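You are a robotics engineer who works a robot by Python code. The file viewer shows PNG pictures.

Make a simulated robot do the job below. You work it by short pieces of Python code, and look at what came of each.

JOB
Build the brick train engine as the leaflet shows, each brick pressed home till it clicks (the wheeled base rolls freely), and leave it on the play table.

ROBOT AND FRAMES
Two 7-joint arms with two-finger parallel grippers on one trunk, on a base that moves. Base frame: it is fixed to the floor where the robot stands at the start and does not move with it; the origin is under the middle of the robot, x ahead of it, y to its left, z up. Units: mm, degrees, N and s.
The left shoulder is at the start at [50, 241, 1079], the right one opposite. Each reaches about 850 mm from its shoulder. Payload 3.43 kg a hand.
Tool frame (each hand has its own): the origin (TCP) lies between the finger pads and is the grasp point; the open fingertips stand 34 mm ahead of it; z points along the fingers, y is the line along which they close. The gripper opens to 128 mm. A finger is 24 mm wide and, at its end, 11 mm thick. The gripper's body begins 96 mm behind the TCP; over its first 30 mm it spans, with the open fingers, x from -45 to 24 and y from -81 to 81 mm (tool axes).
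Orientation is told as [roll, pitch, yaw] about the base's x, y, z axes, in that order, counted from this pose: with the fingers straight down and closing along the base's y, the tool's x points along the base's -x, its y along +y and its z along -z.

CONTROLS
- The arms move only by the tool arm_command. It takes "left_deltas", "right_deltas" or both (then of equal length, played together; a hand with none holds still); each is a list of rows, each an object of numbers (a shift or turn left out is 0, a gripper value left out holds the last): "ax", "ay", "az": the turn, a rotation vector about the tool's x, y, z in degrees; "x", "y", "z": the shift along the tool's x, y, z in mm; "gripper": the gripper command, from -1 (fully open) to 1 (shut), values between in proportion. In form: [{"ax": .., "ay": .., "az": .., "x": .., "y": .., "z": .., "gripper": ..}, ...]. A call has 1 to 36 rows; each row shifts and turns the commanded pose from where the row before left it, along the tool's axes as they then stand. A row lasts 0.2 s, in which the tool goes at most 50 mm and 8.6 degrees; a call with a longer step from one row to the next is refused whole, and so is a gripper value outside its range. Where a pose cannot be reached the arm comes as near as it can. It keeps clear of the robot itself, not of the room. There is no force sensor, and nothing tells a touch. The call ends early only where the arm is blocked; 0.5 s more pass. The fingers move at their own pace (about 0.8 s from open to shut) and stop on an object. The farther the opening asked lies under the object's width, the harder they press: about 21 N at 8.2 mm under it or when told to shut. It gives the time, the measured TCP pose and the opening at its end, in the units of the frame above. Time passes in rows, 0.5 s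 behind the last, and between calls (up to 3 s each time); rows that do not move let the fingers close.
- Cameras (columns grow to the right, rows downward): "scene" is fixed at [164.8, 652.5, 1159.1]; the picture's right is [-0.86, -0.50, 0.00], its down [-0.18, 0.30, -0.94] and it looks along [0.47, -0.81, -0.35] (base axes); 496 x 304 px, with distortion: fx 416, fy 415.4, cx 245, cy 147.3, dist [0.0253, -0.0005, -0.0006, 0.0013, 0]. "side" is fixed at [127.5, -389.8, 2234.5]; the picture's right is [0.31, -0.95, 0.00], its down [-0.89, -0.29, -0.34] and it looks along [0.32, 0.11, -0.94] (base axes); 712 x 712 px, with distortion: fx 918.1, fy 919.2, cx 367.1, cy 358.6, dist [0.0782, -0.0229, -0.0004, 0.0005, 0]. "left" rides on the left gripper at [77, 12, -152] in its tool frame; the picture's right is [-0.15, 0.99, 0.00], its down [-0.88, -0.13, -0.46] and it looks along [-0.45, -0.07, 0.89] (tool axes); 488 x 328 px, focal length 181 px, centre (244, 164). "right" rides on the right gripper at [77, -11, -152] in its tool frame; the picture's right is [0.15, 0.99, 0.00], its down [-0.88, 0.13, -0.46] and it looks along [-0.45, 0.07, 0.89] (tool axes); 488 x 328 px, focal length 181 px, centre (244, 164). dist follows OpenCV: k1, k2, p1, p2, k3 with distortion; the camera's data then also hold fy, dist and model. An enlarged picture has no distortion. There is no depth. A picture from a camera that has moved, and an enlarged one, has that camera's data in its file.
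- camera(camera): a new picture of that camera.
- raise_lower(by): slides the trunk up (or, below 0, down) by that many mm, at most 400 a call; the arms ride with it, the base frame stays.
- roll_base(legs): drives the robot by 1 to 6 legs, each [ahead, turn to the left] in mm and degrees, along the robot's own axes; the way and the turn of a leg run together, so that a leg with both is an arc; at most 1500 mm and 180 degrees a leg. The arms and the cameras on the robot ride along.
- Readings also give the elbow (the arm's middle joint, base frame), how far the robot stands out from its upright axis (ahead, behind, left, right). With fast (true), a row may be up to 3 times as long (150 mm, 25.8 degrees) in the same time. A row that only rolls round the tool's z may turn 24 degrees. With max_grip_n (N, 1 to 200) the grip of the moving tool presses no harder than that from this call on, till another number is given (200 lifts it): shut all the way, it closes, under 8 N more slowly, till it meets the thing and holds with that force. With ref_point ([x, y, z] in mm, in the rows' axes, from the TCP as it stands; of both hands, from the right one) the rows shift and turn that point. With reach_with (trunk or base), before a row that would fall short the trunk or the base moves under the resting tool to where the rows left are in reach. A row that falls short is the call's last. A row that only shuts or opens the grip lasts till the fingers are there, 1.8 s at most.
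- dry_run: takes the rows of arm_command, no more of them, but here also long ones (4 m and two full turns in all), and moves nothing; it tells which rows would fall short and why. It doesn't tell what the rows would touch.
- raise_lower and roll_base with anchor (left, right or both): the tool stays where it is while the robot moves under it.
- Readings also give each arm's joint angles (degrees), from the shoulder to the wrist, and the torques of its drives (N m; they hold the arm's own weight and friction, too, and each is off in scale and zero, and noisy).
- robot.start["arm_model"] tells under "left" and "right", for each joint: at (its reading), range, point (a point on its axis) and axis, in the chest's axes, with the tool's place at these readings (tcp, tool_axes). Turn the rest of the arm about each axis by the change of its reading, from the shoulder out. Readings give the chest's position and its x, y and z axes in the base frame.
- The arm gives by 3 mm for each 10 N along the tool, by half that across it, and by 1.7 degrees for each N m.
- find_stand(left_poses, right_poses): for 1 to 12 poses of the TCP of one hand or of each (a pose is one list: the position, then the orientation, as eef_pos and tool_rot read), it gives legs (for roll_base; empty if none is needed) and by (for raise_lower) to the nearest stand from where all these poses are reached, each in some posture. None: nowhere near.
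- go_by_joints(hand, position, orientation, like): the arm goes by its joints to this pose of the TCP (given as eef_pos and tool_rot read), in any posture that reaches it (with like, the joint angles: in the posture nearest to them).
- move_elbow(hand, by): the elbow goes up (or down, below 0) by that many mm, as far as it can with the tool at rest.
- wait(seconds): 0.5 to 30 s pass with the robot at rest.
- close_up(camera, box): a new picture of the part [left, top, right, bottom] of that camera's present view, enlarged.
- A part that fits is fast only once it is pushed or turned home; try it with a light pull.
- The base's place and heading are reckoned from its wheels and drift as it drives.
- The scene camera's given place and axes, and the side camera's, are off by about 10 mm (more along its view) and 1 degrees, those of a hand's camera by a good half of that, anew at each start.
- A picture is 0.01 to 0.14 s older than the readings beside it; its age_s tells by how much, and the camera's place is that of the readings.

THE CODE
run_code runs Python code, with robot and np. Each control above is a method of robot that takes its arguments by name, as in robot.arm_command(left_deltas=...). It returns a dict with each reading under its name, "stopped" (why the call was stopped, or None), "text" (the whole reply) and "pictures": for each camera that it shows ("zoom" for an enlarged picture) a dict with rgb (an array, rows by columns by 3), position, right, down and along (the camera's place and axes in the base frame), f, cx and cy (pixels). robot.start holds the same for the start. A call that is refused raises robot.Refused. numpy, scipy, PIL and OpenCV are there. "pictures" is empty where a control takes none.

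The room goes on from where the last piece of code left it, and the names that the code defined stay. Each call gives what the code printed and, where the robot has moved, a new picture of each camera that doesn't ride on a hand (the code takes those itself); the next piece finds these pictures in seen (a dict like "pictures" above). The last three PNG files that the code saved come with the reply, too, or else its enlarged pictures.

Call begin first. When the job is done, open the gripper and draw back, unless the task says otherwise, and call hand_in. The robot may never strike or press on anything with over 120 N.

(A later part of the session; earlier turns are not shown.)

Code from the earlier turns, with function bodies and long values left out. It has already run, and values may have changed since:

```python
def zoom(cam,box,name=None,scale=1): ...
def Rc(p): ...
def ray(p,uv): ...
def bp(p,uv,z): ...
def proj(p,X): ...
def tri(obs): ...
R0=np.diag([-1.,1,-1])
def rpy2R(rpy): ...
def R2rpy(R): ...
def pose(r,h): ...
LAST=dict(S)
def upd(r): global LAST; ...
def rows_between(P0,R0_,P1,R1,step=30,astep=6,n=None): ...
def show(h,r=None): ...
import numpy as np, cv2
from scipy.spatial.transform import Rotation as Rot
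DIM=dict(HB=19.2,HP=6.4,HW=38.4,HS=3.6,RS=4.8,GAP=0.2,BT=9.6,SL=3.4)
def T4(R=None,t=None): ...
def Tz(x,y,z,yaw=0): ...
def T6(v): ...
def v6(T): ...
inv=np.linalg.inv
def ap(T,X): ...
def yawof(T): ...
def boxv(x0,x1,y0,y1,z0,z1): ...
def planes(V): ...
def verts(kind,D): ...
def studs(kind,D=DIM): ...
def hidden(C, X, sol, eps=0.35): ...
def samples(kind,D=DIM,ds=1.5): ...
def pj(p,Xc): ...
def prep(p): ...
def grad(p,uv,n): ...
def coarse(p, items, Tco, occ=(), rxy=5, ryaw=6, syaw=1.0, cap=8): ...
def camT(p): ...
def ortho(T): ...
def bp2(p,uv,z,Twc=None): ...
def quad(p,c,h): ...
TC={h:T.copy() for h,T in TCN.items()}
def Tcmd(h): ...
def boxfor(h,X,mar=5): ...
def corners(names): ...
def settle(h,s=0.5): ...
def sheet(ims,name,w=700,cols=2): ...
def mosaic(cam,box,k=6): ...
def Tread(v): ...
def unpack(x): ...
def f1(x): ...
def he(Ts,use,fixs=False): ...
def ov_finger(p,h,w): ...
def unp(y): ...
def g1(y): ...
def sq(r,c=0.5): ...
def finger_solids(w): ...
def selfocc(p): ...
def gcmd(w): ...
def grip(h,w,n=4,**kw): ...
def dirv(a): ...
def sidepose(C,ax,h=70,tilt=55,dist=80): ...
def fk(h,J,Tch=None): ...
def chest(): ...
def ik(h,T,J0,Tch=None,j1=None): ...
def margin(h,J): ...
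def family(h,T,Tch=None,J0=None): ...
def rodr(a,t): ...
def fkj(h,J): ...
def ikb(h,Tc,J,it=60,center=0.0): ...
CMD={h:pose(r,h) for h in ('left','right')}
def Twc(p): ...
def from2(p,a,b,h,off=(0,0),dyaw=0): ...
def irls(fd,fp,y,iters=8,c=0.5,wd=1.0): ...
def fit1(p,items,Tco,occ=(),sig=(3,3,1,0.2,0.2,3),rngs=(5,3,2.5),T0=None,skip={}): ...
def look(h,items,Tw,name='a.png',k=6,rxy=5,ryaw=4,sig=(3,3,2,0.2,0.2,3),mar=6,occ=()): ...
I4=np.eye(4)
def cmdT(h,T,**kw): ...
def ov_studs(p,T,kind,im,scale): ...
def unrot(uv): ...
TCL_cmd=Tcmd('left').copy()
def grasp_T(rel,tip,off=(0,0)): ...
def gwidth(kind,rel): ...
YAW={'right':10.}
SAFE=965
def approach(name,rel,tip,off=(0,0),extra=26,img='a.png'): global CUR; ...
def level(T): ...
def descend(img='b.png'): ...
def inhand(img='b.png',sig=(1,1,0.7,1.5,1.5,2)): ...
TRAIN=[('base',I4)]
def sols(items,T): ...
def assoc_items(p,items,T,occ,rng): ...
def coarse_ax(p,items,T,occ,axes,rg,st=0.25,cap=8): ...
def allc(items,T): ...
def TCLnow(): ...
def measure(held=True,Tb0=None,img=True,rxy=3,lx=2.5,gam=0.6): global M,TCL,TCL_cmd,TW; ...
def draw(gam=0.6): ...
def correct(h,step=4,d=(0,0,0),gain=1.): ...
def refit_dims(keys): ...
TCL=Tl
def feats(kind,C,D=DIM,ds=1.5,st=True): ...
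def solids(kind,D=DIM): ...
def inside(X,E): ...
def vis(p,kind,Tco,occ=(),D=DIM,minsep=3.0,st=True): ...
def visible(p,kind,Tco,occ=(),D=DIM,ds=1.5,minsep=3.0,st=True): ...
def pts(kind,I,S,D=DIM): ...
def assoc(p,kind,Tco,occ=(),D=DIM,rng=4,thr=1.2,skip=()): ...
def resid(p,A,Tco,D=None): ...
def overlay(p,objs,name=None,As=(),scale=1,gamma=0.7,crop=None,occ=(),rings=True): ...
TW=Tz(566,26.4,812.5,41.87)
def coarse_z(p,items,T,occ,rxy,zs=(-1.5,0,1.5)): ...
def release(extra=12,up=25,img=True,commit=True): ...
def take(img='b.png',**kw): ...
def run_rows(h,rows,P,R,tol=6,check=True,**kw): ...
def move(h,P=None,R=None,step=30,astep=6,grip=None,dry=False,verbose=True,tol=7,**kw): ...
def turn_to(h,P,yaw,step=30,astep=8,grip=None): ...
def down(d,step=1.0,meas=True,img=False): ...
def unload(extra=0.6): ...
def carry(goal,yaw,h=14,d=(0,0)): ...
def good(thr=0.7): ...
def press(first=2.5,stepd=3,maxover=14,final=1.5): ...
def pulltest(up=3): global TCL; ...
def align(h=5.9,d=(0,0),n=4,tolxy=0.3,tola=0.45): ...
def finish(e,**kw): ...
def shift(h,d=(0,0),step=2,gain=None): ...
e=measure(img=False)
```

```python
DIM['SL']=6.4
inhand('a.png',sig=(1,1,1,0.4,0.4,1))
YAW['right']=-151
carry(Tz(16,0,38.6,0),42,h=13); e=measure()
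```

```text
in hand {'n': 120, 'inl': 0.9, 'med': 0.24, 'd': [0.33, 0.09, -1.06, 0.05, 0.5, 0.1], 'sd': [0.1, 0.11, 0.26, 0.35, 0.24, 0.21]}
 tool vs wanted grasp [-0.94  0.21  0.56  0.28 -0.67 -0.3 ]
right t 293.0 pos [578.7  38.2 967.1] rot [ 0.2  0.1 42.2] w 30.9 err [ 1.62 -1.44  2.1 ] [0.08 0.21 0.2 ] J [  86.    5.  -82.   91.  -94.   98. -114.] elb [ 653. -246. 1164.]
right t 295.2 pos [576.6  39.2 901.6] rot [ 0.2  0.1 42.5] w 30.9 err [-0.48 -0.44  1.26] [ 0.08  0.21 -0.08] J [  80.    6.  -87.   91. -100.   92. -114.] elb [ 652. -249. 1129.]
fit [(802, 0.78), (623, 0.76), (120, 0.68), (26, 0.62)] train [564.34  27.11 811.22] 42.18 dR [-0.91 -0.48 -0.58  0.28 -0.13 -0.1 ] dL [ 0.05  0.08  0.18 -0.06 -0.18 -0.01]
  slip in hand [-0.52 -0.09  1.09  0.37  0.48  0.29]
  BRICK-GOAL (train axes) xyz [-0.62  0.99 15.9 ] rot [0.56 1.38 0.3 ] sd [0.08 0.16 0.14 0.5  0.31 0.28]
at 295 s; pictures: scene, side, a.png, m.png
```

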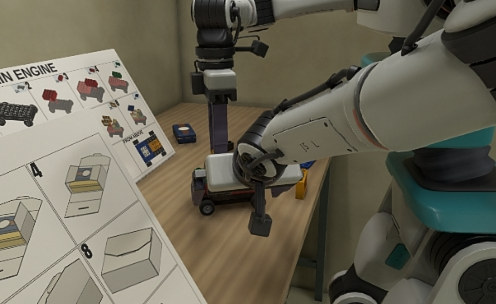

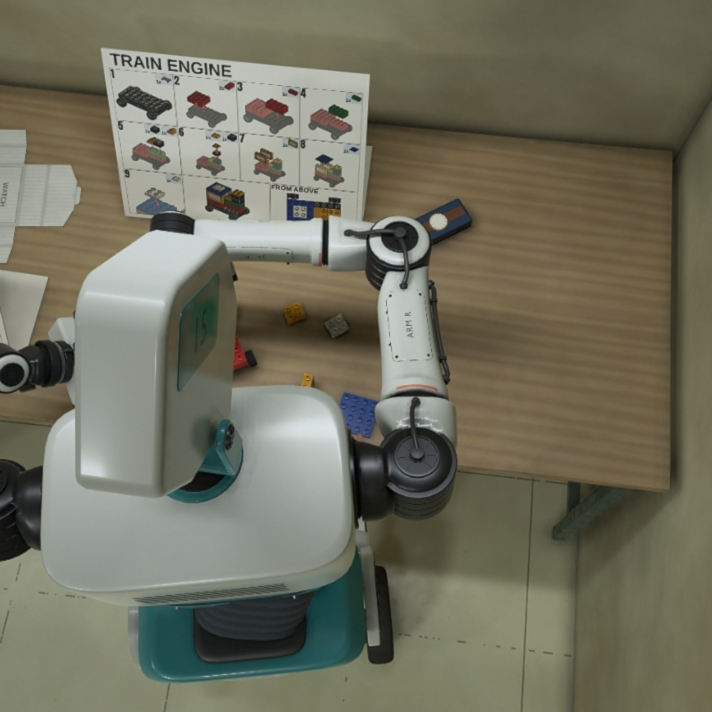

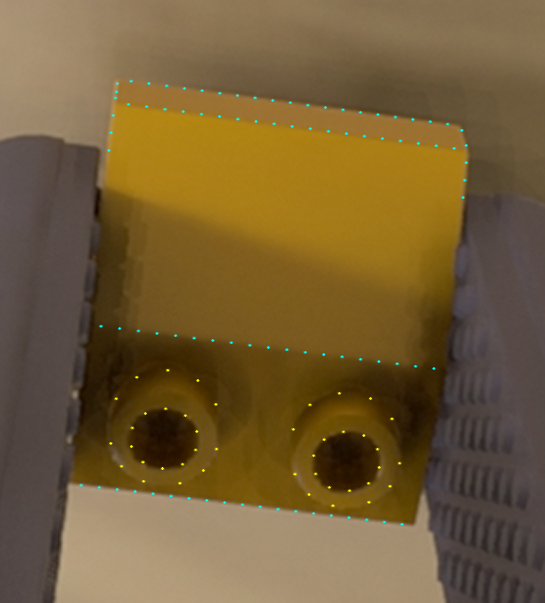

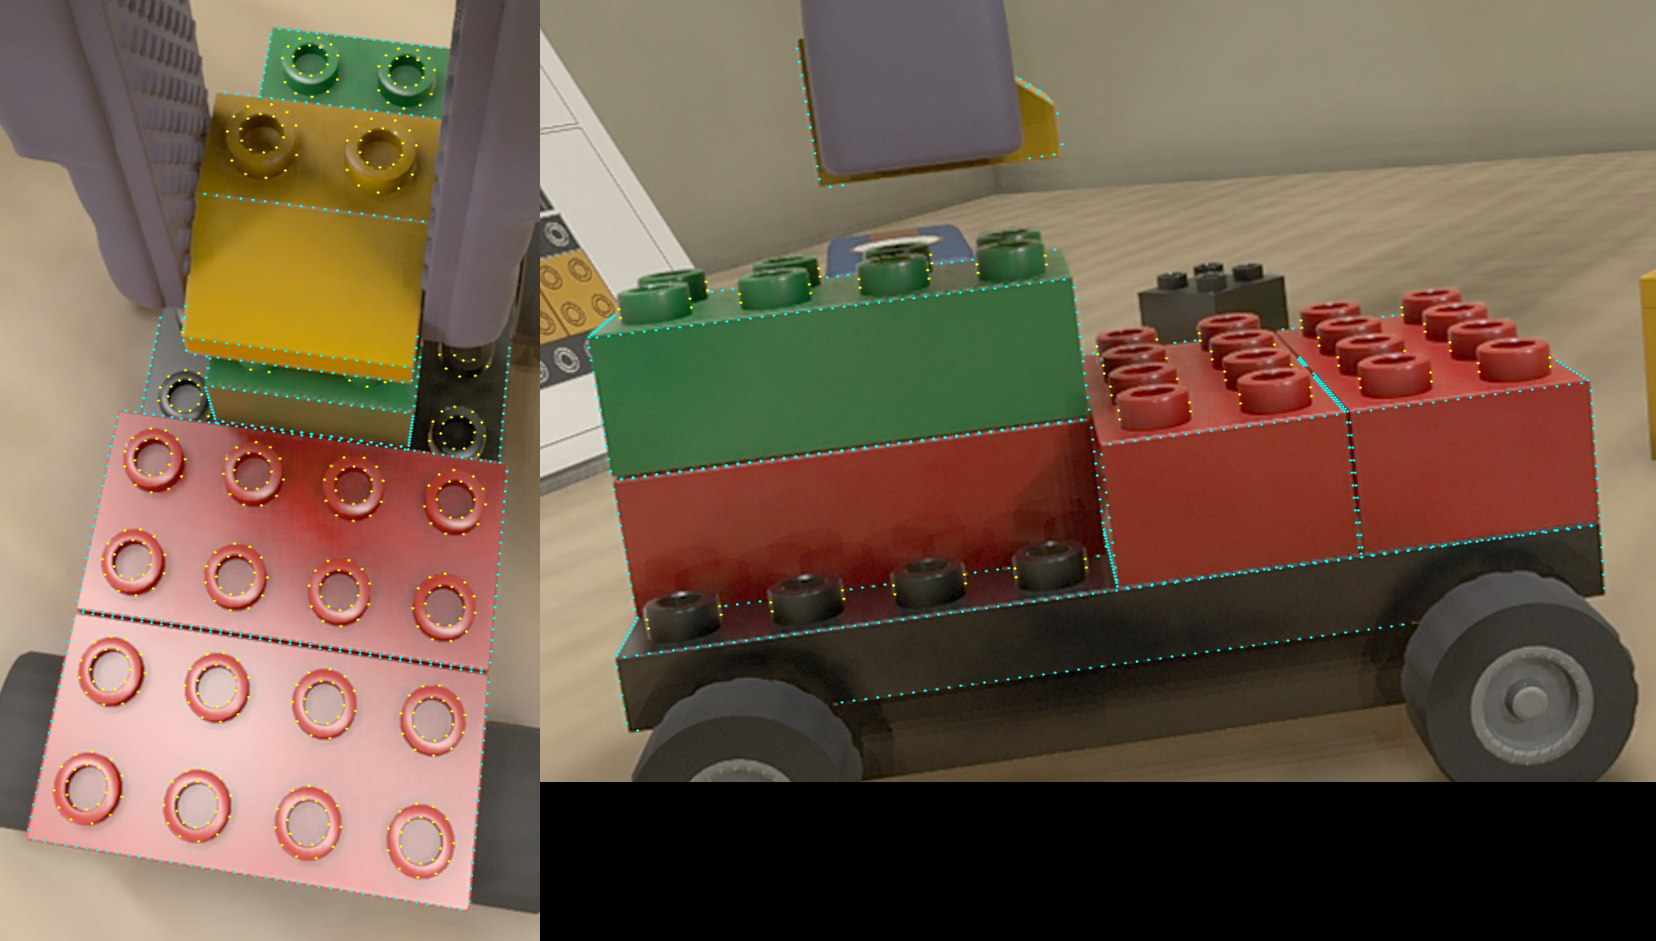

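```python
import types
def relevel(Tcb):
    To=TC['right']@Tcb; R=R0.T@To[:3,:3]; y=np.arctan2(R[1,0]-R[0,1],R[0,0]+R[1,1])
    return inv(TC['right'])@T4(R0@Rot.from_euler('z',y).as_matrix(),To[:3,3])
def measure(held=True,Tb0=None,img=True,rxy=3,lx=2.5,gam=0.6):
    global TCL,TCL_cmd,TW,M
    kind=CUR['kind']; Tcb=CUR['Tf']; stiff=CUR.get('stiff',0.12)
    if held and stiff: Tcb=relevel(Tcb)
    Tr0=inv(T4(pose(LAST,'right')[1],pose(LAST,'right')[0])@TC['right'])@TW
    Tb=inv(Tr0)@Tcb if held else Tb0
    Xt=np.r_[allc(TRAIN,I4),allc([(kind,Tb)],I4)]
    pr=mosaic('right',boxfor('right',ap(TW,Xt),4)); ocr=selfocc(pr)
    Tl0=TCLnow(); uv=pj(dict(f=181.1,cx=244,cy=164),ap(Tl0,Xt))
    pl=mosaic('left',[*(uv.min(0)-5),*(uv.max(0)+5)])
    if held: Tr,b=coarse(pr,TRAIN,Tr0,ocr+sols([(kind,I4)],Tcb),rxy=rxy,ryaw=1,syaw=0.5); Tb=inv(Tr)@Tcb
    else: Tr,b=coarse(pr,TRAIN+[(kind,Tb)],Tr0,ocr,rxy=rxy,ryaw=1,syaw=0.5)
    def ocl_(Tl,Tr): return selfocc(pl)+[(Tl@inv(Tr)@inv(TC['right']),finger_solids(pr['w']))]
    g=coarse_ax(pl,TRAIN,Tl0,ocl_(Tl0,Tr)+sols([(kind,Tb)],Tl0),[(1,0,0),(0,0,1)],(lx,3)); Tl=Tl0@T4(t=g)
    try: g2=coarse_ax(pl,[(kind,Tb)],Tl,ocl_(Tl,Tr)+sols(TRAIN,Tl),[(1,0,0),(0,0,1)],(1.5,1.5) if held else (1,2.5))
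    except ValueError: g2=np.zeros(3)
    Tb=T4(t=g2)@Tb; Trr,Tll,Tbb=Tr,Tl,Tb
    def un(y): return Trr@T6(y[:6]),Tll@T6(y[6:12]),Tbb@T6(y[12:])
    sr=np.array([3,3,0.8,0.12,0.12,1.5]); sl=np.array([3,1,1.5,0.15,0.15,0.4]); s_=stiff or 1
    sb=np.array([0.5,0.5,0.6,s_,s_,0.7]) if held else np.array([1,1,2,1,1,1.5])
    def fp(y):
        Tr,Tl,Tb=un(y); return np.r_[v6(inv(Tr0)@Tr)/sr,v6(inv(Tl0)@Tl)/sl,(v6(inv(Tcb)@Tr@Tb) if held else v6(inv(Tb0)@Tb))/sb]
    y=np.zeros(18)
    for rng in (5,3,2.5):
        Tr,Tl,Tb=un(y); it=[(kind,Tb)]; ol=ocl_(Tl,Tr)
        A1=assoc_items(pr,TRAIN,Tr,ocr+sols(it,Tr),rng); A2=assoc_items(pl,TRAIN,Tl,ol+sols(it,Tl),rng)
        A3=assoc_items(pr,it,Tr,ocr+sols(TRAIN,Tr),rng); A4=assoc_items(pl,it,Tl,ol+sols(TRAIN,Tl),rng)
        def parts(y):
            Tr,Tl,Tb=un(y); cat=lambda l: np.concatenate(l) if l else np.zeros(0)
            return [cat([resid(pr,A,Tr@Tp) for A,Tp in A1]),cat([resid(pl,A,Tl@Tp) for A,Tp in A2]),cat([resid(pr,A,Tr@Tb) for A,_ in A3]),cat([resid(pl,A,Tl@Tb) for A,_ in A4])]
        y,cov=irls(lambda y:np.concatenate(parts(y)),fp,y,iters=5)
    Tr,Tl,Tb=un(y)
    st=[(len(r),round(float((abs(r)<0.7).mean()),2) if len(r) else 0) for r in parts(y)]
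    Tn=Twc(pr)@Tr; TW=Tz(Tn[0,3],Tn[1,3],TW[2,3],yawof(Tn))
    E=Tb@inv(T4(CUR['goal'][:3,:3])); e=v6(E); e[:3]-=CUR['goal'][:3,3]
    print('  GOAL xyz',e[:3],'rot',e[3:],'| fit',st,'dL',v6(inv(Tl0)@Tl)[:3],'slip',v6(inv(Tcb)@Tr@Tb)[:3] if held else '')
    if held: CUR['Tf']=Tr@Tb
    TCL=Tl; TCL_cmd=Tcmd('left').copy()
    M=dict(Tr=Tr,Tl=Tl,Tb=Tb,pr=pr,pl=pl,e=e,ocr=ocr,ol=ocl_(Tl,Tr))
    if img: draw(gam)
    return e
def show(h,r=None):
    r=r or LAST; P,R=pose(r,h); Pc,Rc_=CMD[h]
    print(h,'t',r['time'],'pos',P,'rot',np.array(r[h+'_tool_rot']),'w',r[h+'_width'],'err',(P-Pc).round(1),'J',np.array(r[h+'_joint angles']).round(0))
def down(d,step=1.0,meas=True,img=False):
    move('right',CMD['right'][0]-[0,0,d],step=step,verbose=False,tol=25); settle('right',0.5); show('right')
    if meas: return measure(img=img)
e=measure(img=False)
correct(7,d=(0,-0.15,0)); e=measure(img=False)
e=align(h=5.8,d=(0,-0.15),tolxy=0.35)
print(v6(inv(CUR['G'])@inv(TC['right']@CUR['Tf'])))
```

```text
GOAL xyz [-0.51  0.77 15.93] rot [0.03 0.24 0.15] | fit [(795, 0.76), (623, 0.75), (119, 0.71), (11, 0.82)] dL [ 0.02  0.04 -0.  ] slip [ 0.09 -0.16  0.06]
right t 296.8 pos [577.8  38.9 892.6] rot [ 0.2 -0.3 42.5] w 30.9 err [-0.2 -0.3  1.2] J [  80.    6.  -88.   91. -101.   91. -114.]
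  GOAL xyz [ 1.08 -0.32  6.18] rot [-0.03 -0.23 -0.11] | fit [(770, 0.77), (620, 0.76), (118, 0.8), (12, 0.83)] dL [-0.01 -0.02  0.01] slip [-0.03  0.    0.05]
right t 298.1 pos [577.3  39.1 892.6] rot [ 0.2 -0.4 42.6] w 30.9 err [-0.2  0.2  1.6] J [  79.    6.  -88.   91. -101.   91. -114.]
  GOAL xyz [-0.14 -1.04  6.17] rot [ 0.   -0.28 -0.13] | fit [(771, 0.77), (621, 0.76), (120, 0.8), (15, 0.87)] dL [-0.01 -0.    0.01] slip [ 0.01  0.01 -0.02]
right t 299.2 pos [578.4  40.2 890.4] rot [ 0.1 -0.3 42.6] w 30.9 err [ 1.2  1.  -0.3] J [  79.    6.  -88.   91. -101.   91. -114.]
  GOAL xyz [0.03 0.02 5.16] rot [-0.07 -0.25 -0.12] | fit [(779, 0.76), (620, 0.76), (121, 0.74), (14, 0.86)] dL [ 0.03 -0.01 -0.  ] slip [-0.01  0.01  0.03]
[-1.84  0.27  1.78 -0.01  0.02 -0.42]
at 299 s; pictures: scene, side, m.png
```

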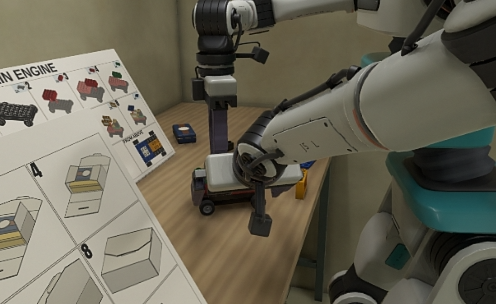

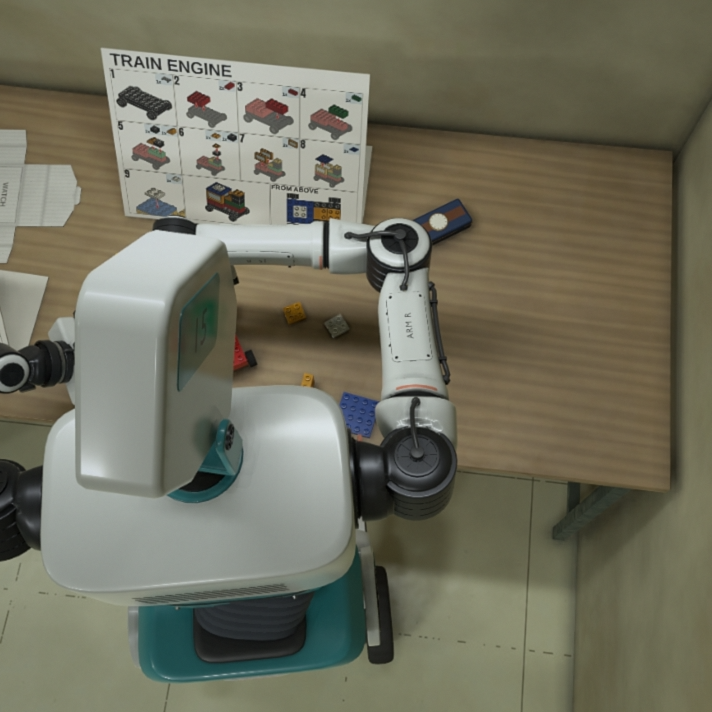

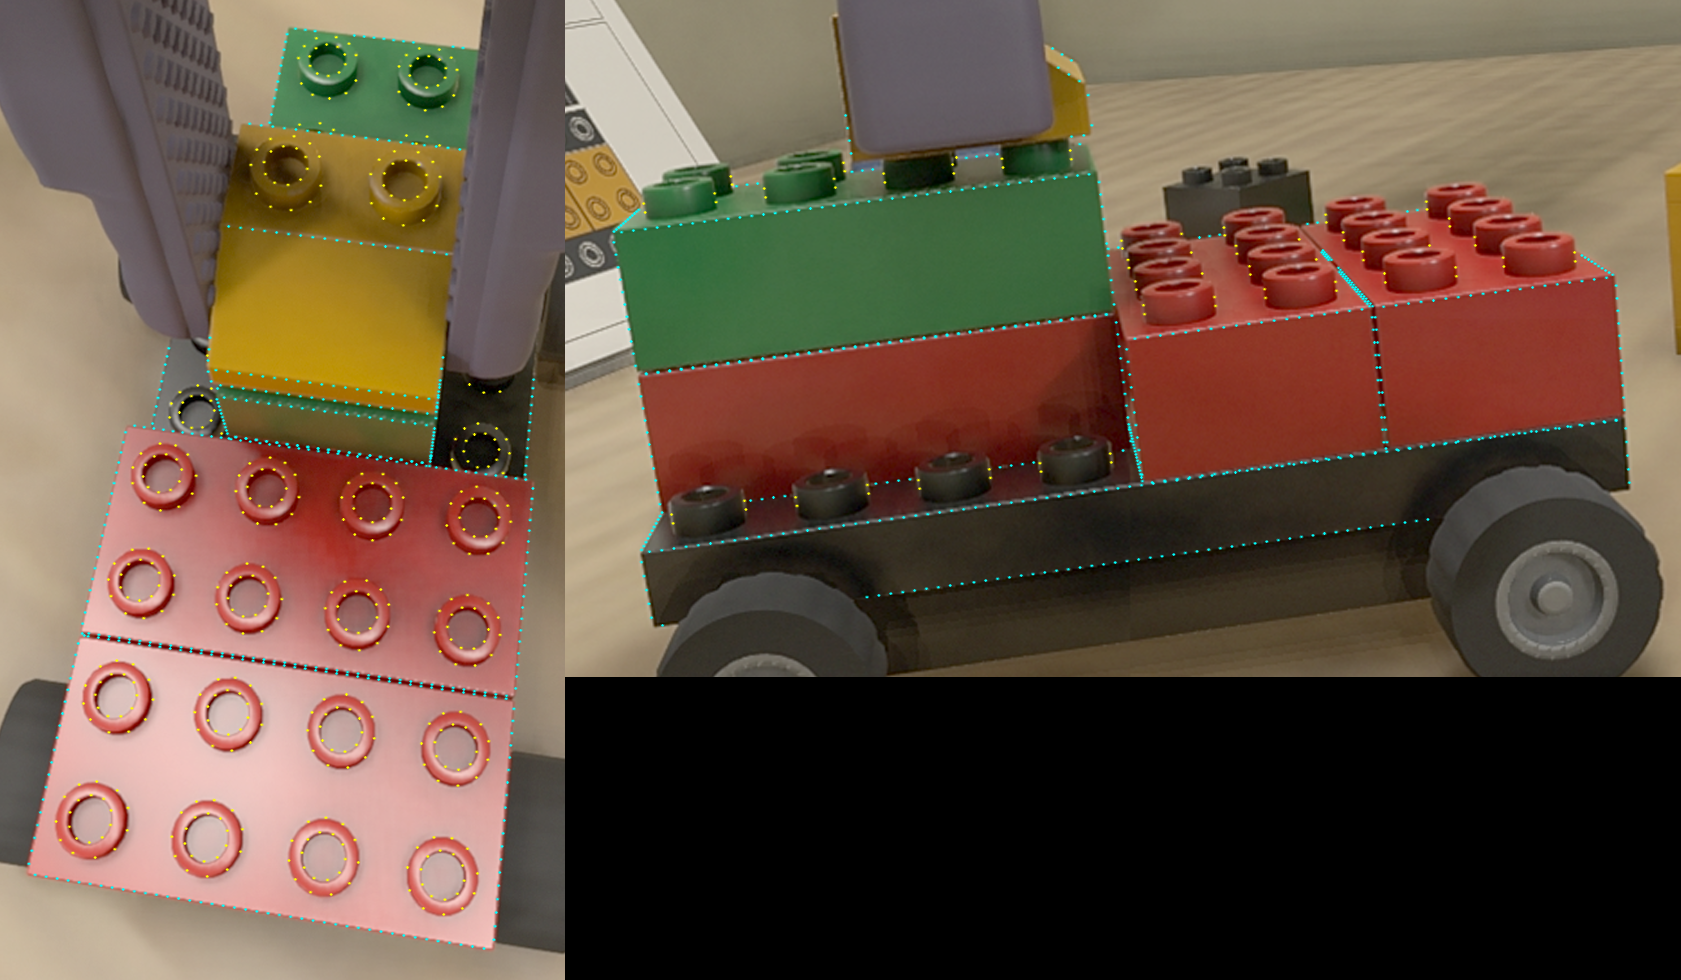

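```python
if press(first=2.5,stepd=2.5,final=2.0): pulltest(); release()
```

```text
right t 300.8 pos [578.4  38.8 890.9] rot [ 0.1 -0.3 42.6] w 30.9 err [ 1.2 -0.4  2.7] J [  79.    6.  -88.   91. -101.   91. -114.]
  GOAL xyz [ 0.95 -0.36  4.56] rot [-0.06 -0.18 -0.12] | fit [(773, 0.79), (619, 0.76), (121, 0.69), (15, 0.8)] dL [-0.19  0.04 -0.01] slip [ 0.03 -0.02 -0.03]
OFF
at 301 s; pictures: scene, side, m.png
```

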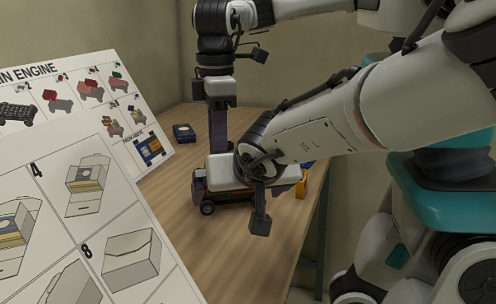

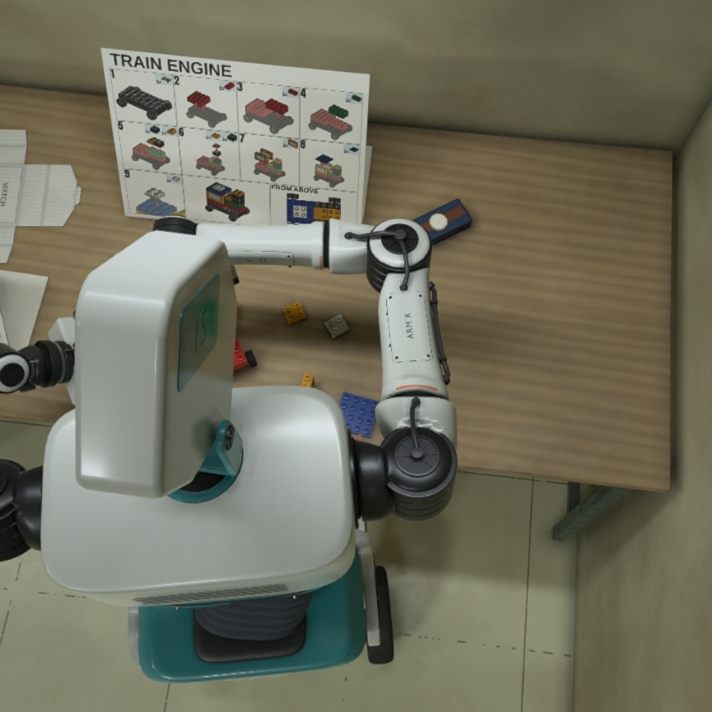

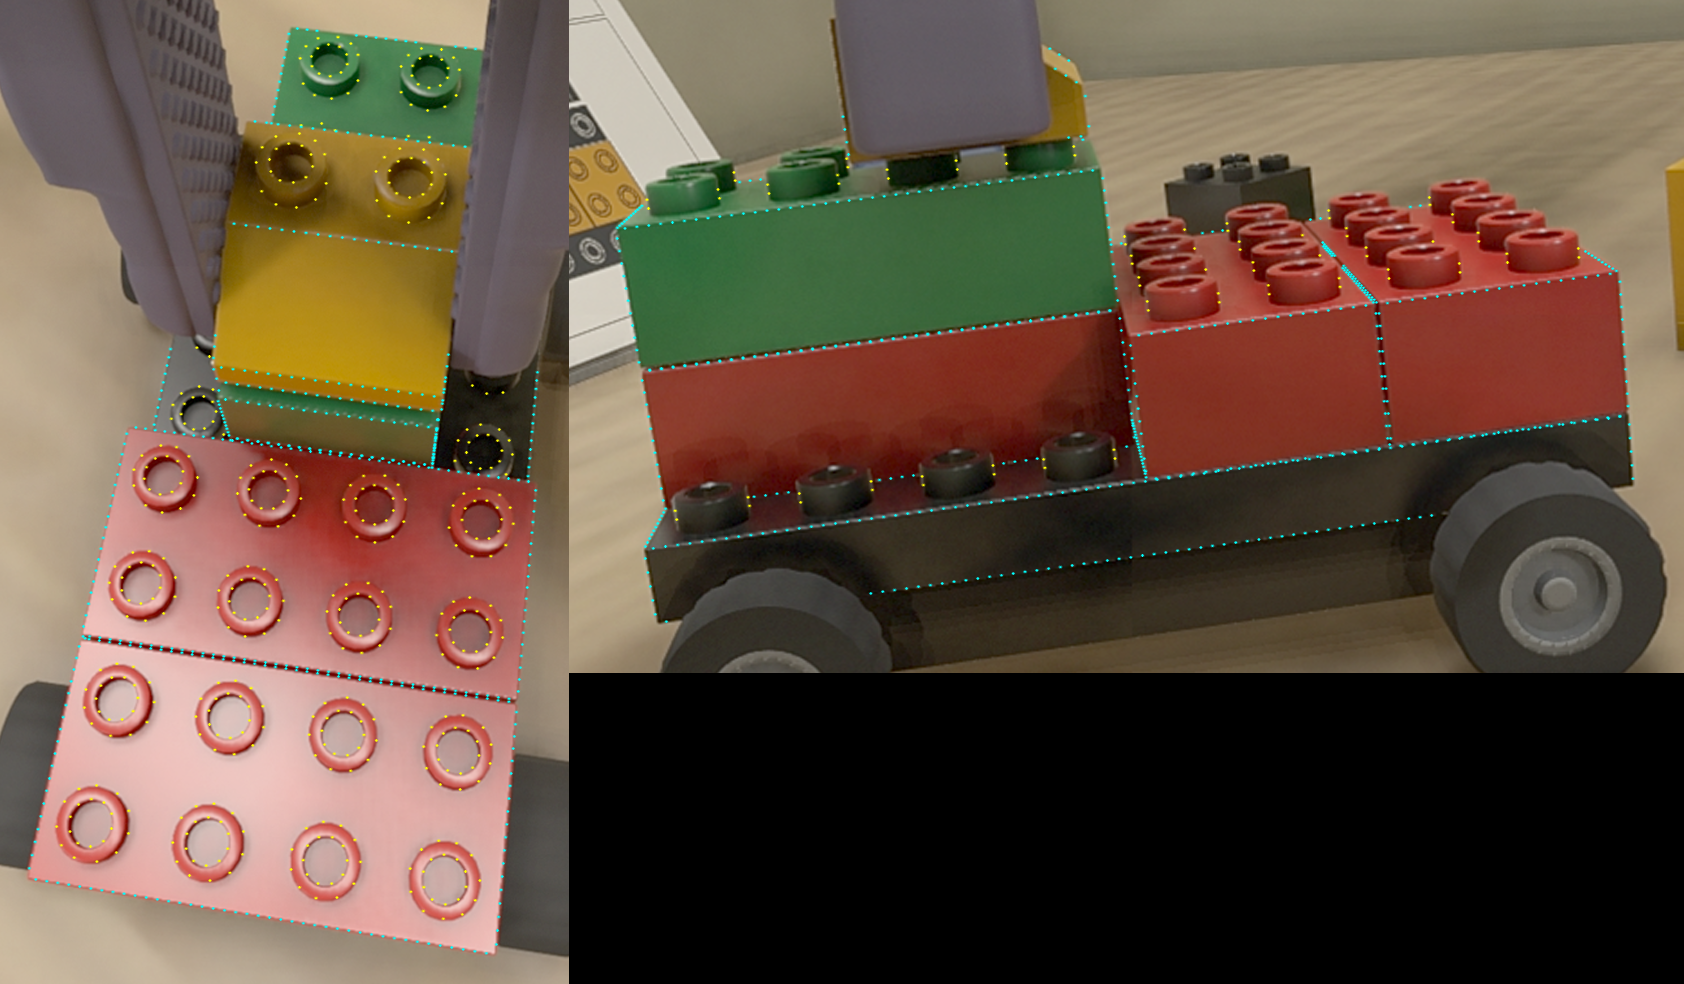

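```python
def shift(h,d=(0,0),dz=None,gain=0.9):
    e=M['e']; v=np.array([gain*(d[0]-e[0]),gain*(d[1]-e[1]),h-e[2] if dz is None else dz])
    P=CMD['right'][0]+TW[:3,:3]@v; P0,R=CMD['right']; up=max(P[2]+3,P0[2])
    A=np.r_[P0[:2],up]; B=np.r_[P[:2],up]
    rows=rows_between(P0,R,A,R,step=3)+rows_between(A,R,B,R,step=2)+rows_between(B,R,P,R,step=1 if up-P[2]<8 else 2)
    run_rows('right',rows,P,R,tol=8,check=False); settle('right',0.6); show('right')
def align(h=5.6,d=(0,-0.15),n=5,tolxy=0.35,tola=0.5):
    e=M['e']; dith=False
    for i in range(n):
        if dith and max(abs(e[:2]-d))<tolxy and abs(e[5])<tola and max(abs(e[3:5]))<0.7 and abs(e[2]-h)<1: break
        if abs(e[5])>=tola or max(abs(e[3:5]))>=0.7: correct(h+2,step=3,d=(d[0],d[1],0)); dith=False
        else: shift(h,d); dith=True
        e=measure(img=False)
    draw(); return e
shift(0,d=(0,-0.15),dz=3.0); e=measure(img=False)
if max(abs(e[:2]-[0,-0.15]))>0.35: e=align()
if max(abs(e[:2]-[0,-0.15]))<0.4 and press(first=e[2]-3,stepd=2.5,final=2.0): pulltest(); release()
```

```text
right t 302.9 pos [578.   38.1 890.5] rot [ 0.1 -0.3 42.6] w 30.9 err [ 1.5 -0.7 -0.7] J [  79.    6.  -88.   91. -101.   91. -114.]
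  GOAL xyz [ 0.09 -0.91  5.31] rot [-0.06 -0.23 -0.16] | fit [(774, 0.79), (625, 0.76), (123, 0.72), (17, 0.88)] dL [-0.22 -0.09  0.01] slip [-0.01  0.01 -0.  ]
right t 304.8 pos [576.2  40.1 891.2] rot [ 0.1 -0.3 42.6] w 30.9 err [ 0.3  0.9 -0.3] J [  80.    6.  -88.   91. -101.   91. -114.]
  GOAL xyz [-0.18  0.71  5.85] rot [-0.07 -0.25 -0.15] | fit [(785, 0.75), (625, 0.76), (122, 0.74), (17, 0.88)] dL [-0.02  0.03  0.01] slip [-0.01  0.    0.01]
right t 306.9 pos [576.6  39.4 891.3] rot [ 0.1 -0.3 42.6] w 30.9 err [0.  0.6 0.1] J [  80.    6.  -88.   91. -101.   91. -114.]
  GOAL xyz [-0.23  0.09  5.8 ] rot [-0.1  -0.22 -0.04] | fit [(777, 0.76), (624, 0.75), (123, 0.73), (17, 0.88)] dL [ 0.   -0.02  0.01] slip [ 0.   -0.02  0.01]
right t 308.4 pos [577.7  40.3 889.9] rot [ 0.1 -0.3 42.5] w 30.9 err [1.1 1.5 1.5] J [  79.    6.  -88.   91. -101.   91. -114.]
  GOAL xyz [-0.07 -0.12  3.65] rot [-0.04 -0.21 -0.  ] | fit [(779, 0.75), (616, 0.77), (122, 0.68), (15, 0.87)] dL [1.04 0.02 0.02] slip [0.03 0.01 0.  ]
right t 309.9 pos [577.4  39.8 889.5] rot [ 0.1 -0.4 42.4] w 30.9 err [0.8 1.  3.6] J [  79.    6.  -88.   91. -101.   90. -114.]
  GOAL xyz [-0.05 -0.13  3.27] rot [ 0.   -0.29 -0.07] | fit [(775, 0.79), (614, 0.78), (121, 0.7), (17, 0.88)] dL [-0.31 -0.14 -0.09] slip [ 0.04 -0.   -0.02]
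right t 311.2 pos [577.4  40.4 887.1] rot [ 0.1 -0.4 42.4] w 30.9 err [0.8 1.6 3.7] J [  79.    6.  -88.   91. -101.   90. -114.]
  GOAL xyz [ 0.06 -0.13  1.29] rot [-0.05 -0.39 -0.03] | fit [(774, 0.77), (613, 0.74), (120, 0.7), (19, 1.0)] dL [ 0.31  0.16 -0.06] slip [ 0.12 -0.02  0.03]
right t 312.6 pos [576.2  39.1 887. ] rot [ 0.1 -0.4 42.4] w 30.9 err [-0.4  0.3  6.1] J [  79.    6.  -89.   91. -101.   90. -114.]
  GOAL xyz [-0.05  0.02  0.27] rot [-0.   -0.33 -0.14] | fit [(787, 0.77), (595, 0.77), (122, 0.82), (16, 0.88)] dL [-0.22 -0.11 -0.03] slip [-0.11  0.07  0.03]
right t 313.7 pos [576.5  39.4 886.9] rot [ 0.  -0.5 42.4] w 30.9 err [-0.1  0.6  8. ] J [  79.    6.  -89.   91. -101.   90. -114.]
HOME
right t 315.3 pos [576.2  39.9 887. ] rot [ 0.1 -0.4 42.5] w 30.9 err [-0.4  1.1  0.7] J [  79.    6.  -88.   91. -101.   90. -114.]
  GOAL xyz [-0.05  0.02  0.23] rot [ 0.   -0.36 -0.12] | fit [(787, 0.75), (596, 0.79), (123, 0.77), (16, 0.94)] dL [-0.61  1.26  0.8 ] slip [-0.02 -0.    0.01]
right t 316.6 pos [575.7  40.6 889.4] rot [ 0.1 -0.4 42.5] w 30.9 err [-0.9  1.8  0.1] J [  79.    6.  -88.   91. -101.   90. -114.]
  GOAL xyz [-0.06  0.01  0.36] rot [-0.03 -0.29 -0.18] | fit [(785, 0.78), (595, 0.86), (123, 0.81), (10, 0.7)] dL [ 0.39 -0.01  1.78] slip [ 0.02 -0.01 -0.01]
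PULL: train rose 1.78 gap 0.36
right t 318.2 pos [577.4  39.  884.9] rot [ 0.1 -0.4 42.5] w 30.9 err [ 0.8  0.2 -1.1] J [  79.    6.  -89.   91. -101.   90. -114.]
right width 43.9
right t 321.0 pos [577.2  39.7 911.4] rot [ 0.1 -0.4 42.5] w 43.9 err [0.6 0.9 0.4] J [  81.    6.  -87.   92.  -99.   92. -114.]
  GOAL xyz [-0.02  0.11  0.08] rot [ 0.22 -0.46  0.05] | fit [(908, 0.83), (615, 0.81), (155, 0.74), (73, 0.73)] dL [ 0.38 -0.83 -0.52] slip 
placed slope 5
at 321 s; pictures: scene, side, m.png
```

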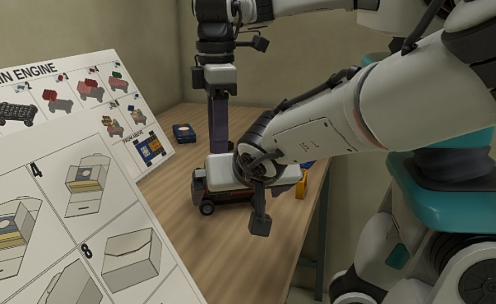

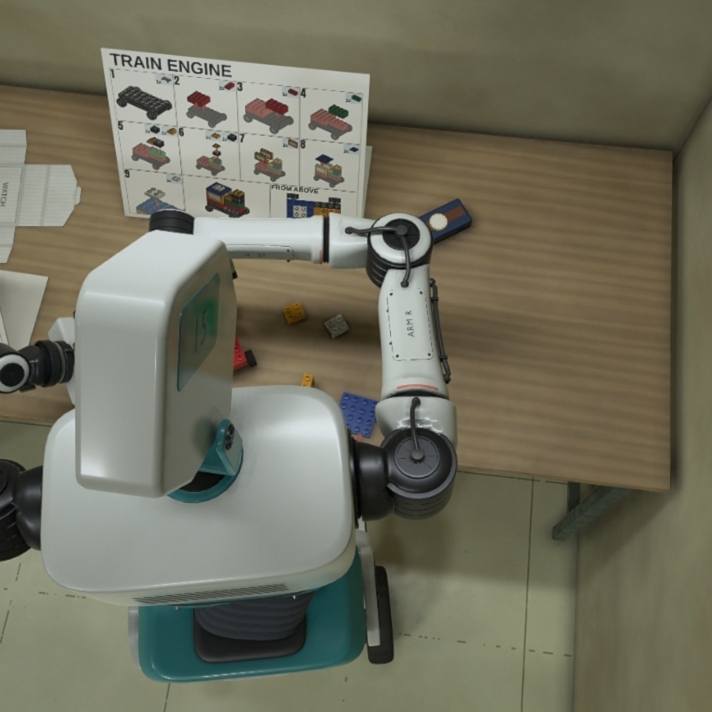

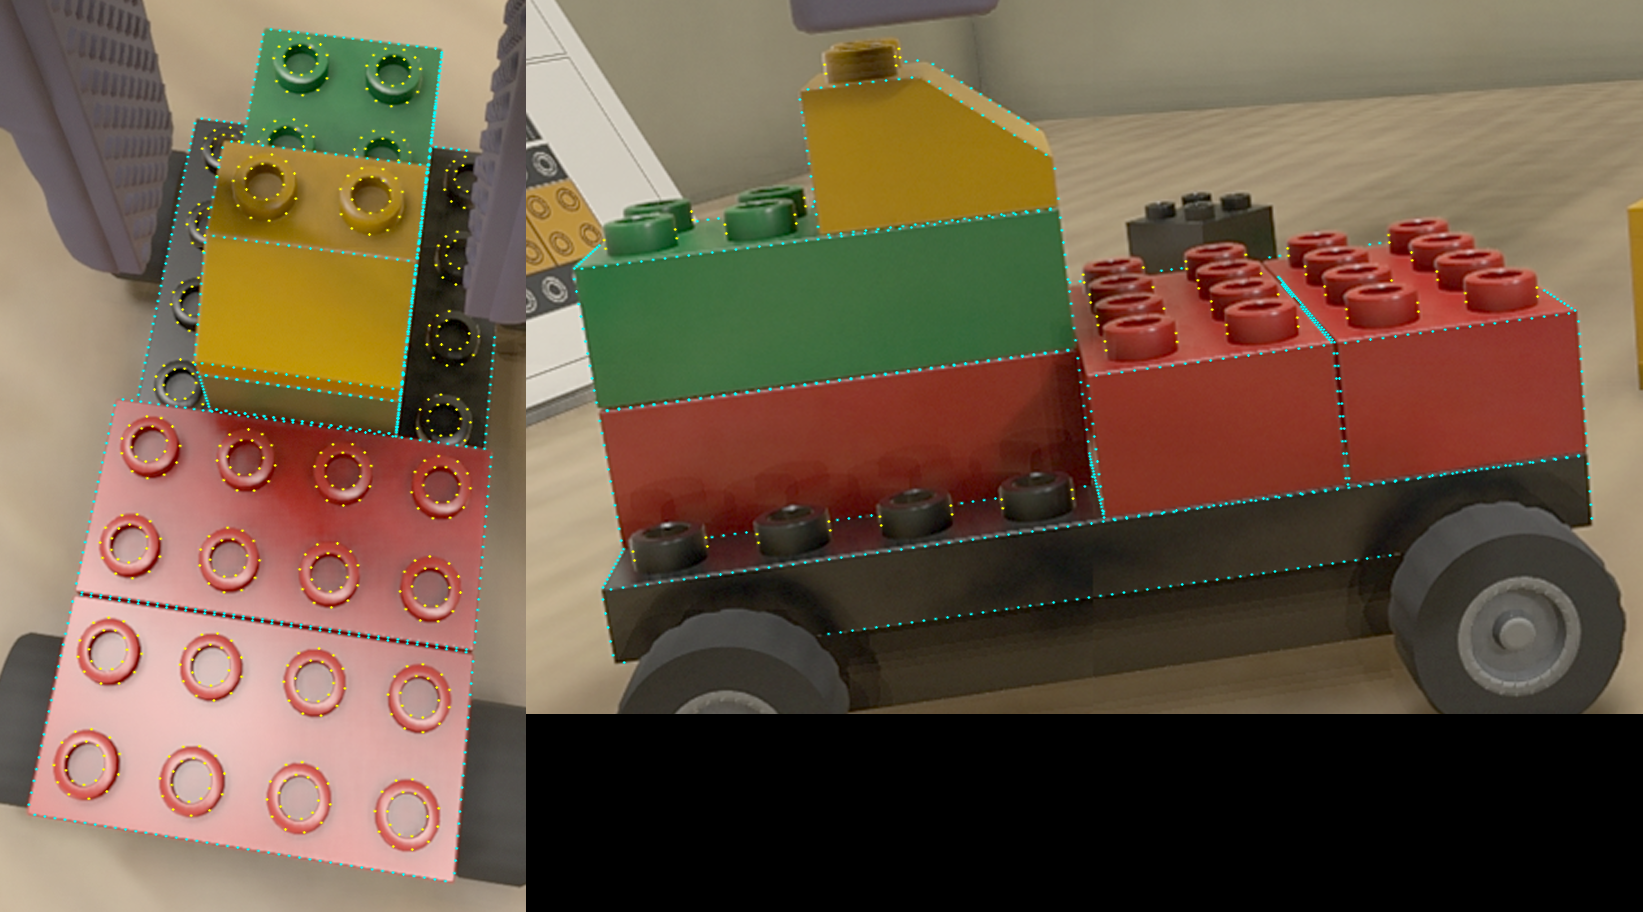

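```python
YAW['right']=42.5
move('right',[*CMD['right'][0][:2],SAFE]); r=upd(robot.move_elbow(hand='right',by=40)); show('right'); print(r['right_elbow'])
approach('blk1',0,5,img=None); descend(None); take('a.png')
carry(Tz(48,0,38.6,0),42.3,h=27,d=(2,0)); e=measure()
```

```text
right t 321.9 pos [577.1  38.8 963.6] rot [ 0.1 -0.4 42.4] w 43.9 err [ 0.5  0.  -1.4] J [  86.    6.  -82.   92.  -94.   97. -113.]
right t 322.8 pos [577.1  38.5 963.5] rot [ 0.  -0.5 42.6] w 43.9 err [ 0.5 -0.3 -1.5] J [  94.    6.  -91.   92.  -86.   89. -113.]
[654.8, -253.1, 1201.6]
right t 325.3 pos [ 728.8 -229.1  964.6] rot [ 0.  -0.2 -8.9] w 58.0 err [-0.2  2.4 -0.4] J [ 94.  56. -91. 109. -88.  91. -95.]
right t 327.6 pos [ 731.4 -230.2  854.4] rot [ 0.  -0.2 -8.8] w 58.0 err [2.4 1.3 3. ] J [ 82.  55. -97. 106. -98.  78. -96.]
look [ 731.27 -230.42  779.18] -7.66 score 6.7 {'n': 187, 'inl': 0.78, 'med': 0.36, 'd': [0.47, 0.12, -1.02, -0.04, -0.11, 0.49], 'sd': [0.1, 0.06, 0.29, 0.14, 0.12, 0.15]}
look [ 732.4  -230.06  779.15] -7.57 score 6.7 {'n': 166, 'inl': 0.77, 'med': 0.3, 'd': [0.43, 0.21, -1.05, -0.05, -0.08, 0.09], 'sd': [0.11, 0.07, 0.26, 0.14, 0.11, 0.15]}
tool in obj [-2.9  -1.28 42.06] want [ 0.  0. 39.]
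right t 330.6 pos [ 732.1 -230.2  817.3] rot [-0.2 -0.2 -7.8] w 58.0 err [0.4 0.6 1.2] J [  78.   53.  -99.  104. -102.   74.  -97.]
look [ 731.73 -231.31  779.29] -7.54 score 6.7 {'n': 196, 'inl': 0.64, 'med': 0.5, 'd': [0.63, -0.07, -0.91, -0.04, -0.07, 0.12], 'sd': [0.1, 0.06, 0.24, 0.14, 0.11, 0.13]}
tool in obj [ 0.27  1.12 38.01] want [ 0.  0. 39.]
right width 30.8
right t 333.6 pos [ 734.  -231.5  846.1] rot [-0.2 -0.2 -7.8] w 30.8 err [ 2.3 -0.7 -0. ] J [ 81.  54. -97. 105. -99.  78. -97.]
in hand {'n': 155, 'inl': 0.68, 'med': 0.37, 'd': [0.19, 0.8, -0.54, -0.23, 0.13, -0.06], 'sd': [0.12, 0.11, 0.25, 0.28, 0.19, 0.21]}
 tool vs wanted grasp [ 0.02  0.17  0.45 -0.07 -0.26  0.19]
right t 337.9 pos [601.2  62.5 964.3] rot [-0.1 -0.1 42.5] w 30.8 err [ 0.1  0.2 -0.7] J [  93.    2.  -90.   82.  -87.   91. -120.]
right t 339.9 pos [599.9  62.6 916.3] rot [ 0.   0.  42.5] w 30.8 err [-1.2  0.3  0.3] J [  88.    2.  -94.   82.  -91.   86. -119.]
  GOAL xyz [ 0.65  1.56 28.52] rot [-0.    0.18  0.32] | fit [(981, 0.69), (684, 0.77), (156, 0.82), (48, 0.94)] dL [ 0.01 -0.09  0.  ] slip [-0.4  -0.14  0.91]
at 340 s; pictures: scene, side, a.png, m.png
```

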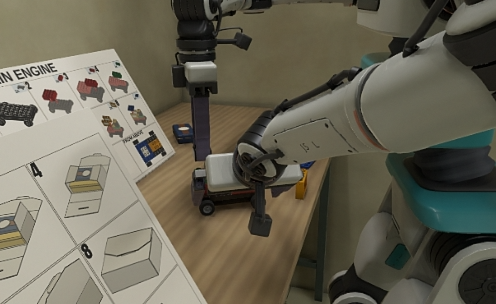

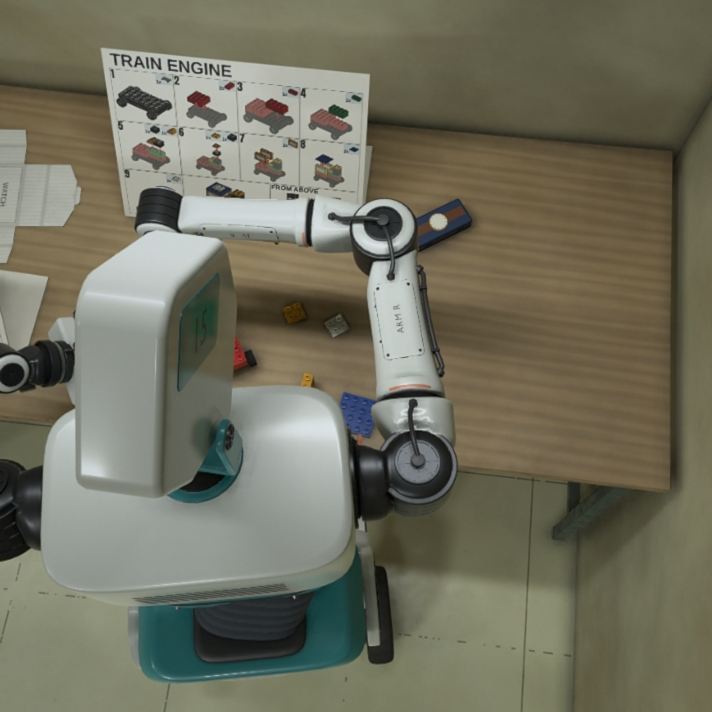

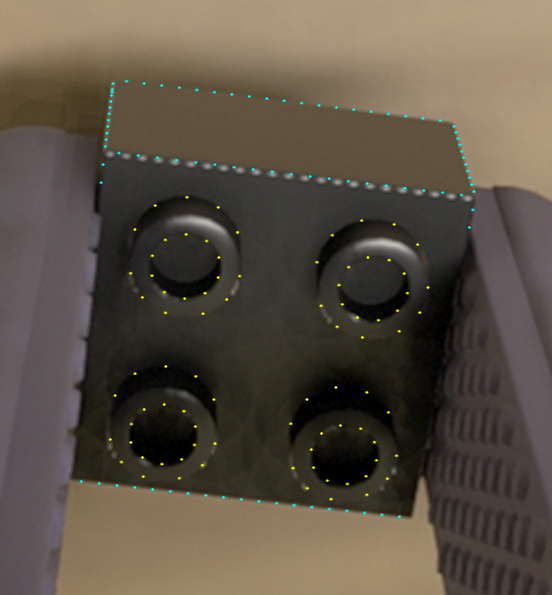

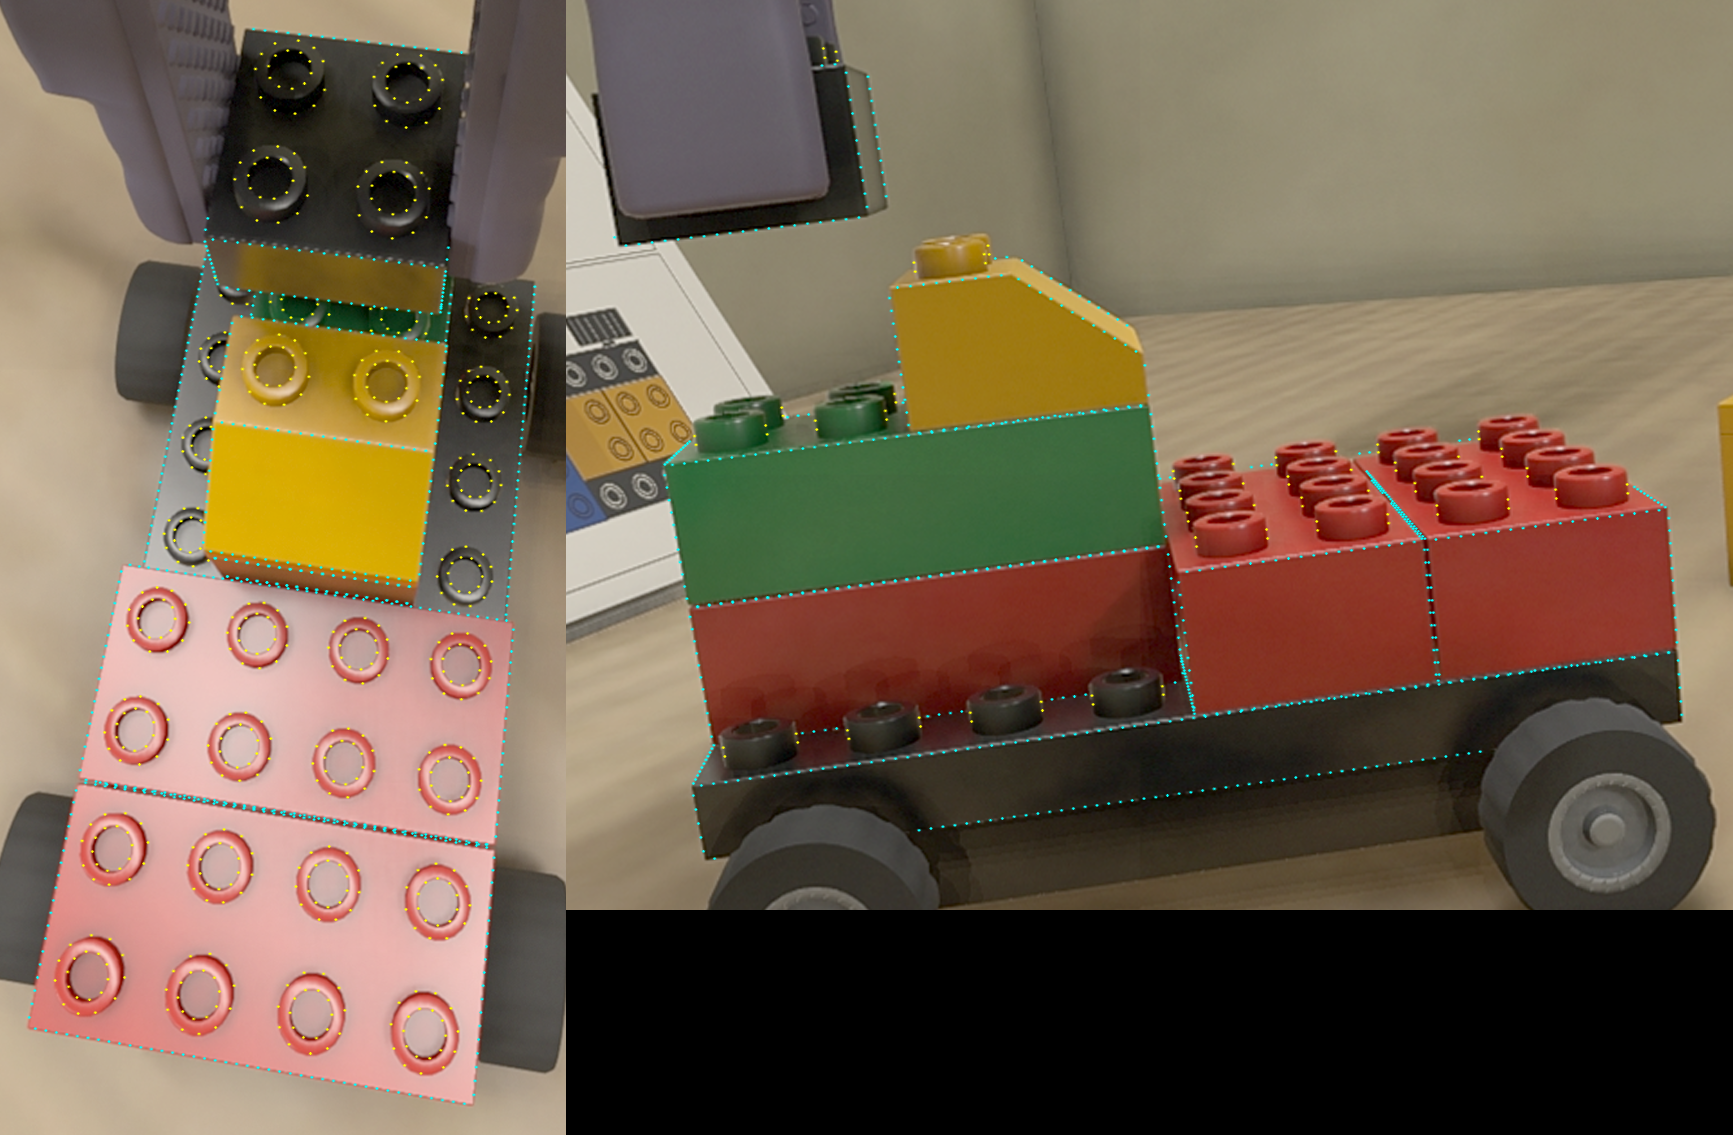

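```python
correct(22,d=(1.4,0,0)); e=measure(img=False)
assert e[0]>0.4
shift(7,d=(1.0,-0.1)); e=measure(img=False)
e=align(d=(0.1,-0.1))
if max(abs(e[:2]-[0.1,-0.1]))<0.45 and press(first=e[2]-3,stepd=2.5,final=2.0): pulltest(); release()
```

```text
right t 341.2 pos [601.5  62.  910.5] rot [ 0.   0.  42.1] w 30.8 err [-1.1  0.4  1.1] J [  88.    2.  -94.   82.  -92.   86. -119.]
  GOAL xyz [ 2.16 -0.71 22.11] rot [ 0.03  0.08 -0.16] | fit [(968, 0.71), (687, 0.78), (155, 0.77), (48, 0.96)] dL [0.   0.01 0.02] slip [-0.06  0.05  0.18]
right t 344.1 pos [601.9  61.7 892.9] rot [ 0.1  0.  42. ] w 30.8 err [ 0.5  0.4 -1.4] J [  86.    2.  -95.   82.  -93.   84. -119.]
  GOAL xyz [ 1.94 -0.13  6.27] rot [0.01 0.09 0.02] | fit [(921, 0.73), (686, 0.77), (139, 0.74), (43, 0.77)] dL [ 0.01 -0.03  0.01] slip [-0.   -0.07  0.09]
right t 346.0 pos [600.   60.3 893.2] rot [ 0.1  0.  42. ] w 30.8 err [-0.2  0.1 -0.5] J [  86.    2.  -95.   82.  -93.   84. -119.]
  GOAL xyz [ 0.65 -0.78  5.16] rot [0.08 0.08 0.06] | fit [(900, 0.7), (683, 0.76), (138, 0.8), (42, 0.67)] dL [-0.01  0.04 -0.  ] slip [ 0.09  0.03 -0.34]
right t 348.4 pos [599.3  61.5 893.7] rot [ 0.1  0.  42. ] w 30.8 err [-0.1  1.2 -0.4] J [  86.    2.  -95.   82.  -93.   84. -118.]
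  GOAL xyz [-0.1   0.17  7.  ] rot [ 0.04  0.1  -0.09] | fit [(921, 0.71), (682, 0.78), (131, 0.73), (39, 0.62)] dL [-0.73  0.04  0.04] slip [-0.09  0.03  0.24]
right t 350.2 pos [600.2  60.4 892.9] rot [ 0.1  0.  42. ] w 30.8 err [0.5 0.2 0.2] J [  86.    2.  -95.   82.  -93.   84. -119.]
  GOAL xyz [ 0.52 -0.51  5.9 ] rot [ 0.03  0.08 -0.  ] | fit [(920, 0.71), (682, 0.76), (137, 0.77), (43, 0.63)] dL [-0.   -0.11 -0.04] slip [ 0.07 -0.02 -0.11]
right t 352.2 pos [599.3  60.7 893.5] rot [ 0.1  0.  42.1] w 30.8 err [0.1 0.5 1.1] J [  86.    2.  -95.   82.  -93.   84. -119.]
  GOAL xyz [0.   0.74 5.19] rot [ 0.03  0.13 -0.14] | fit [(920, 0.68), (680, 0.78), (132, 0.88), (35, 0.6)] dL [0.01 0.1  0.05] slip [ 0.02  0.05 -0.13]
right t 354.2 pos [600.6  59.6 892.9] rot [ 0.1  0.  42.1] w 30.8 err [ 0.8 -0.1  0.1] J [  86.    3.  -95.   82.  -93.   84. -119.]
  GOAL xyz [ 0.28 -1.33  4.81] rot [ 0.08  0.07 -0.11] | fit [(894, 0.71), (683, 0.77), (130, 0.86), (35, 0.6)] dL [-0.01 -0.08 -0.01] slip [ 0.03 -0.02 -0.06]
at 354 s; pictures: scene, side, m.png
```

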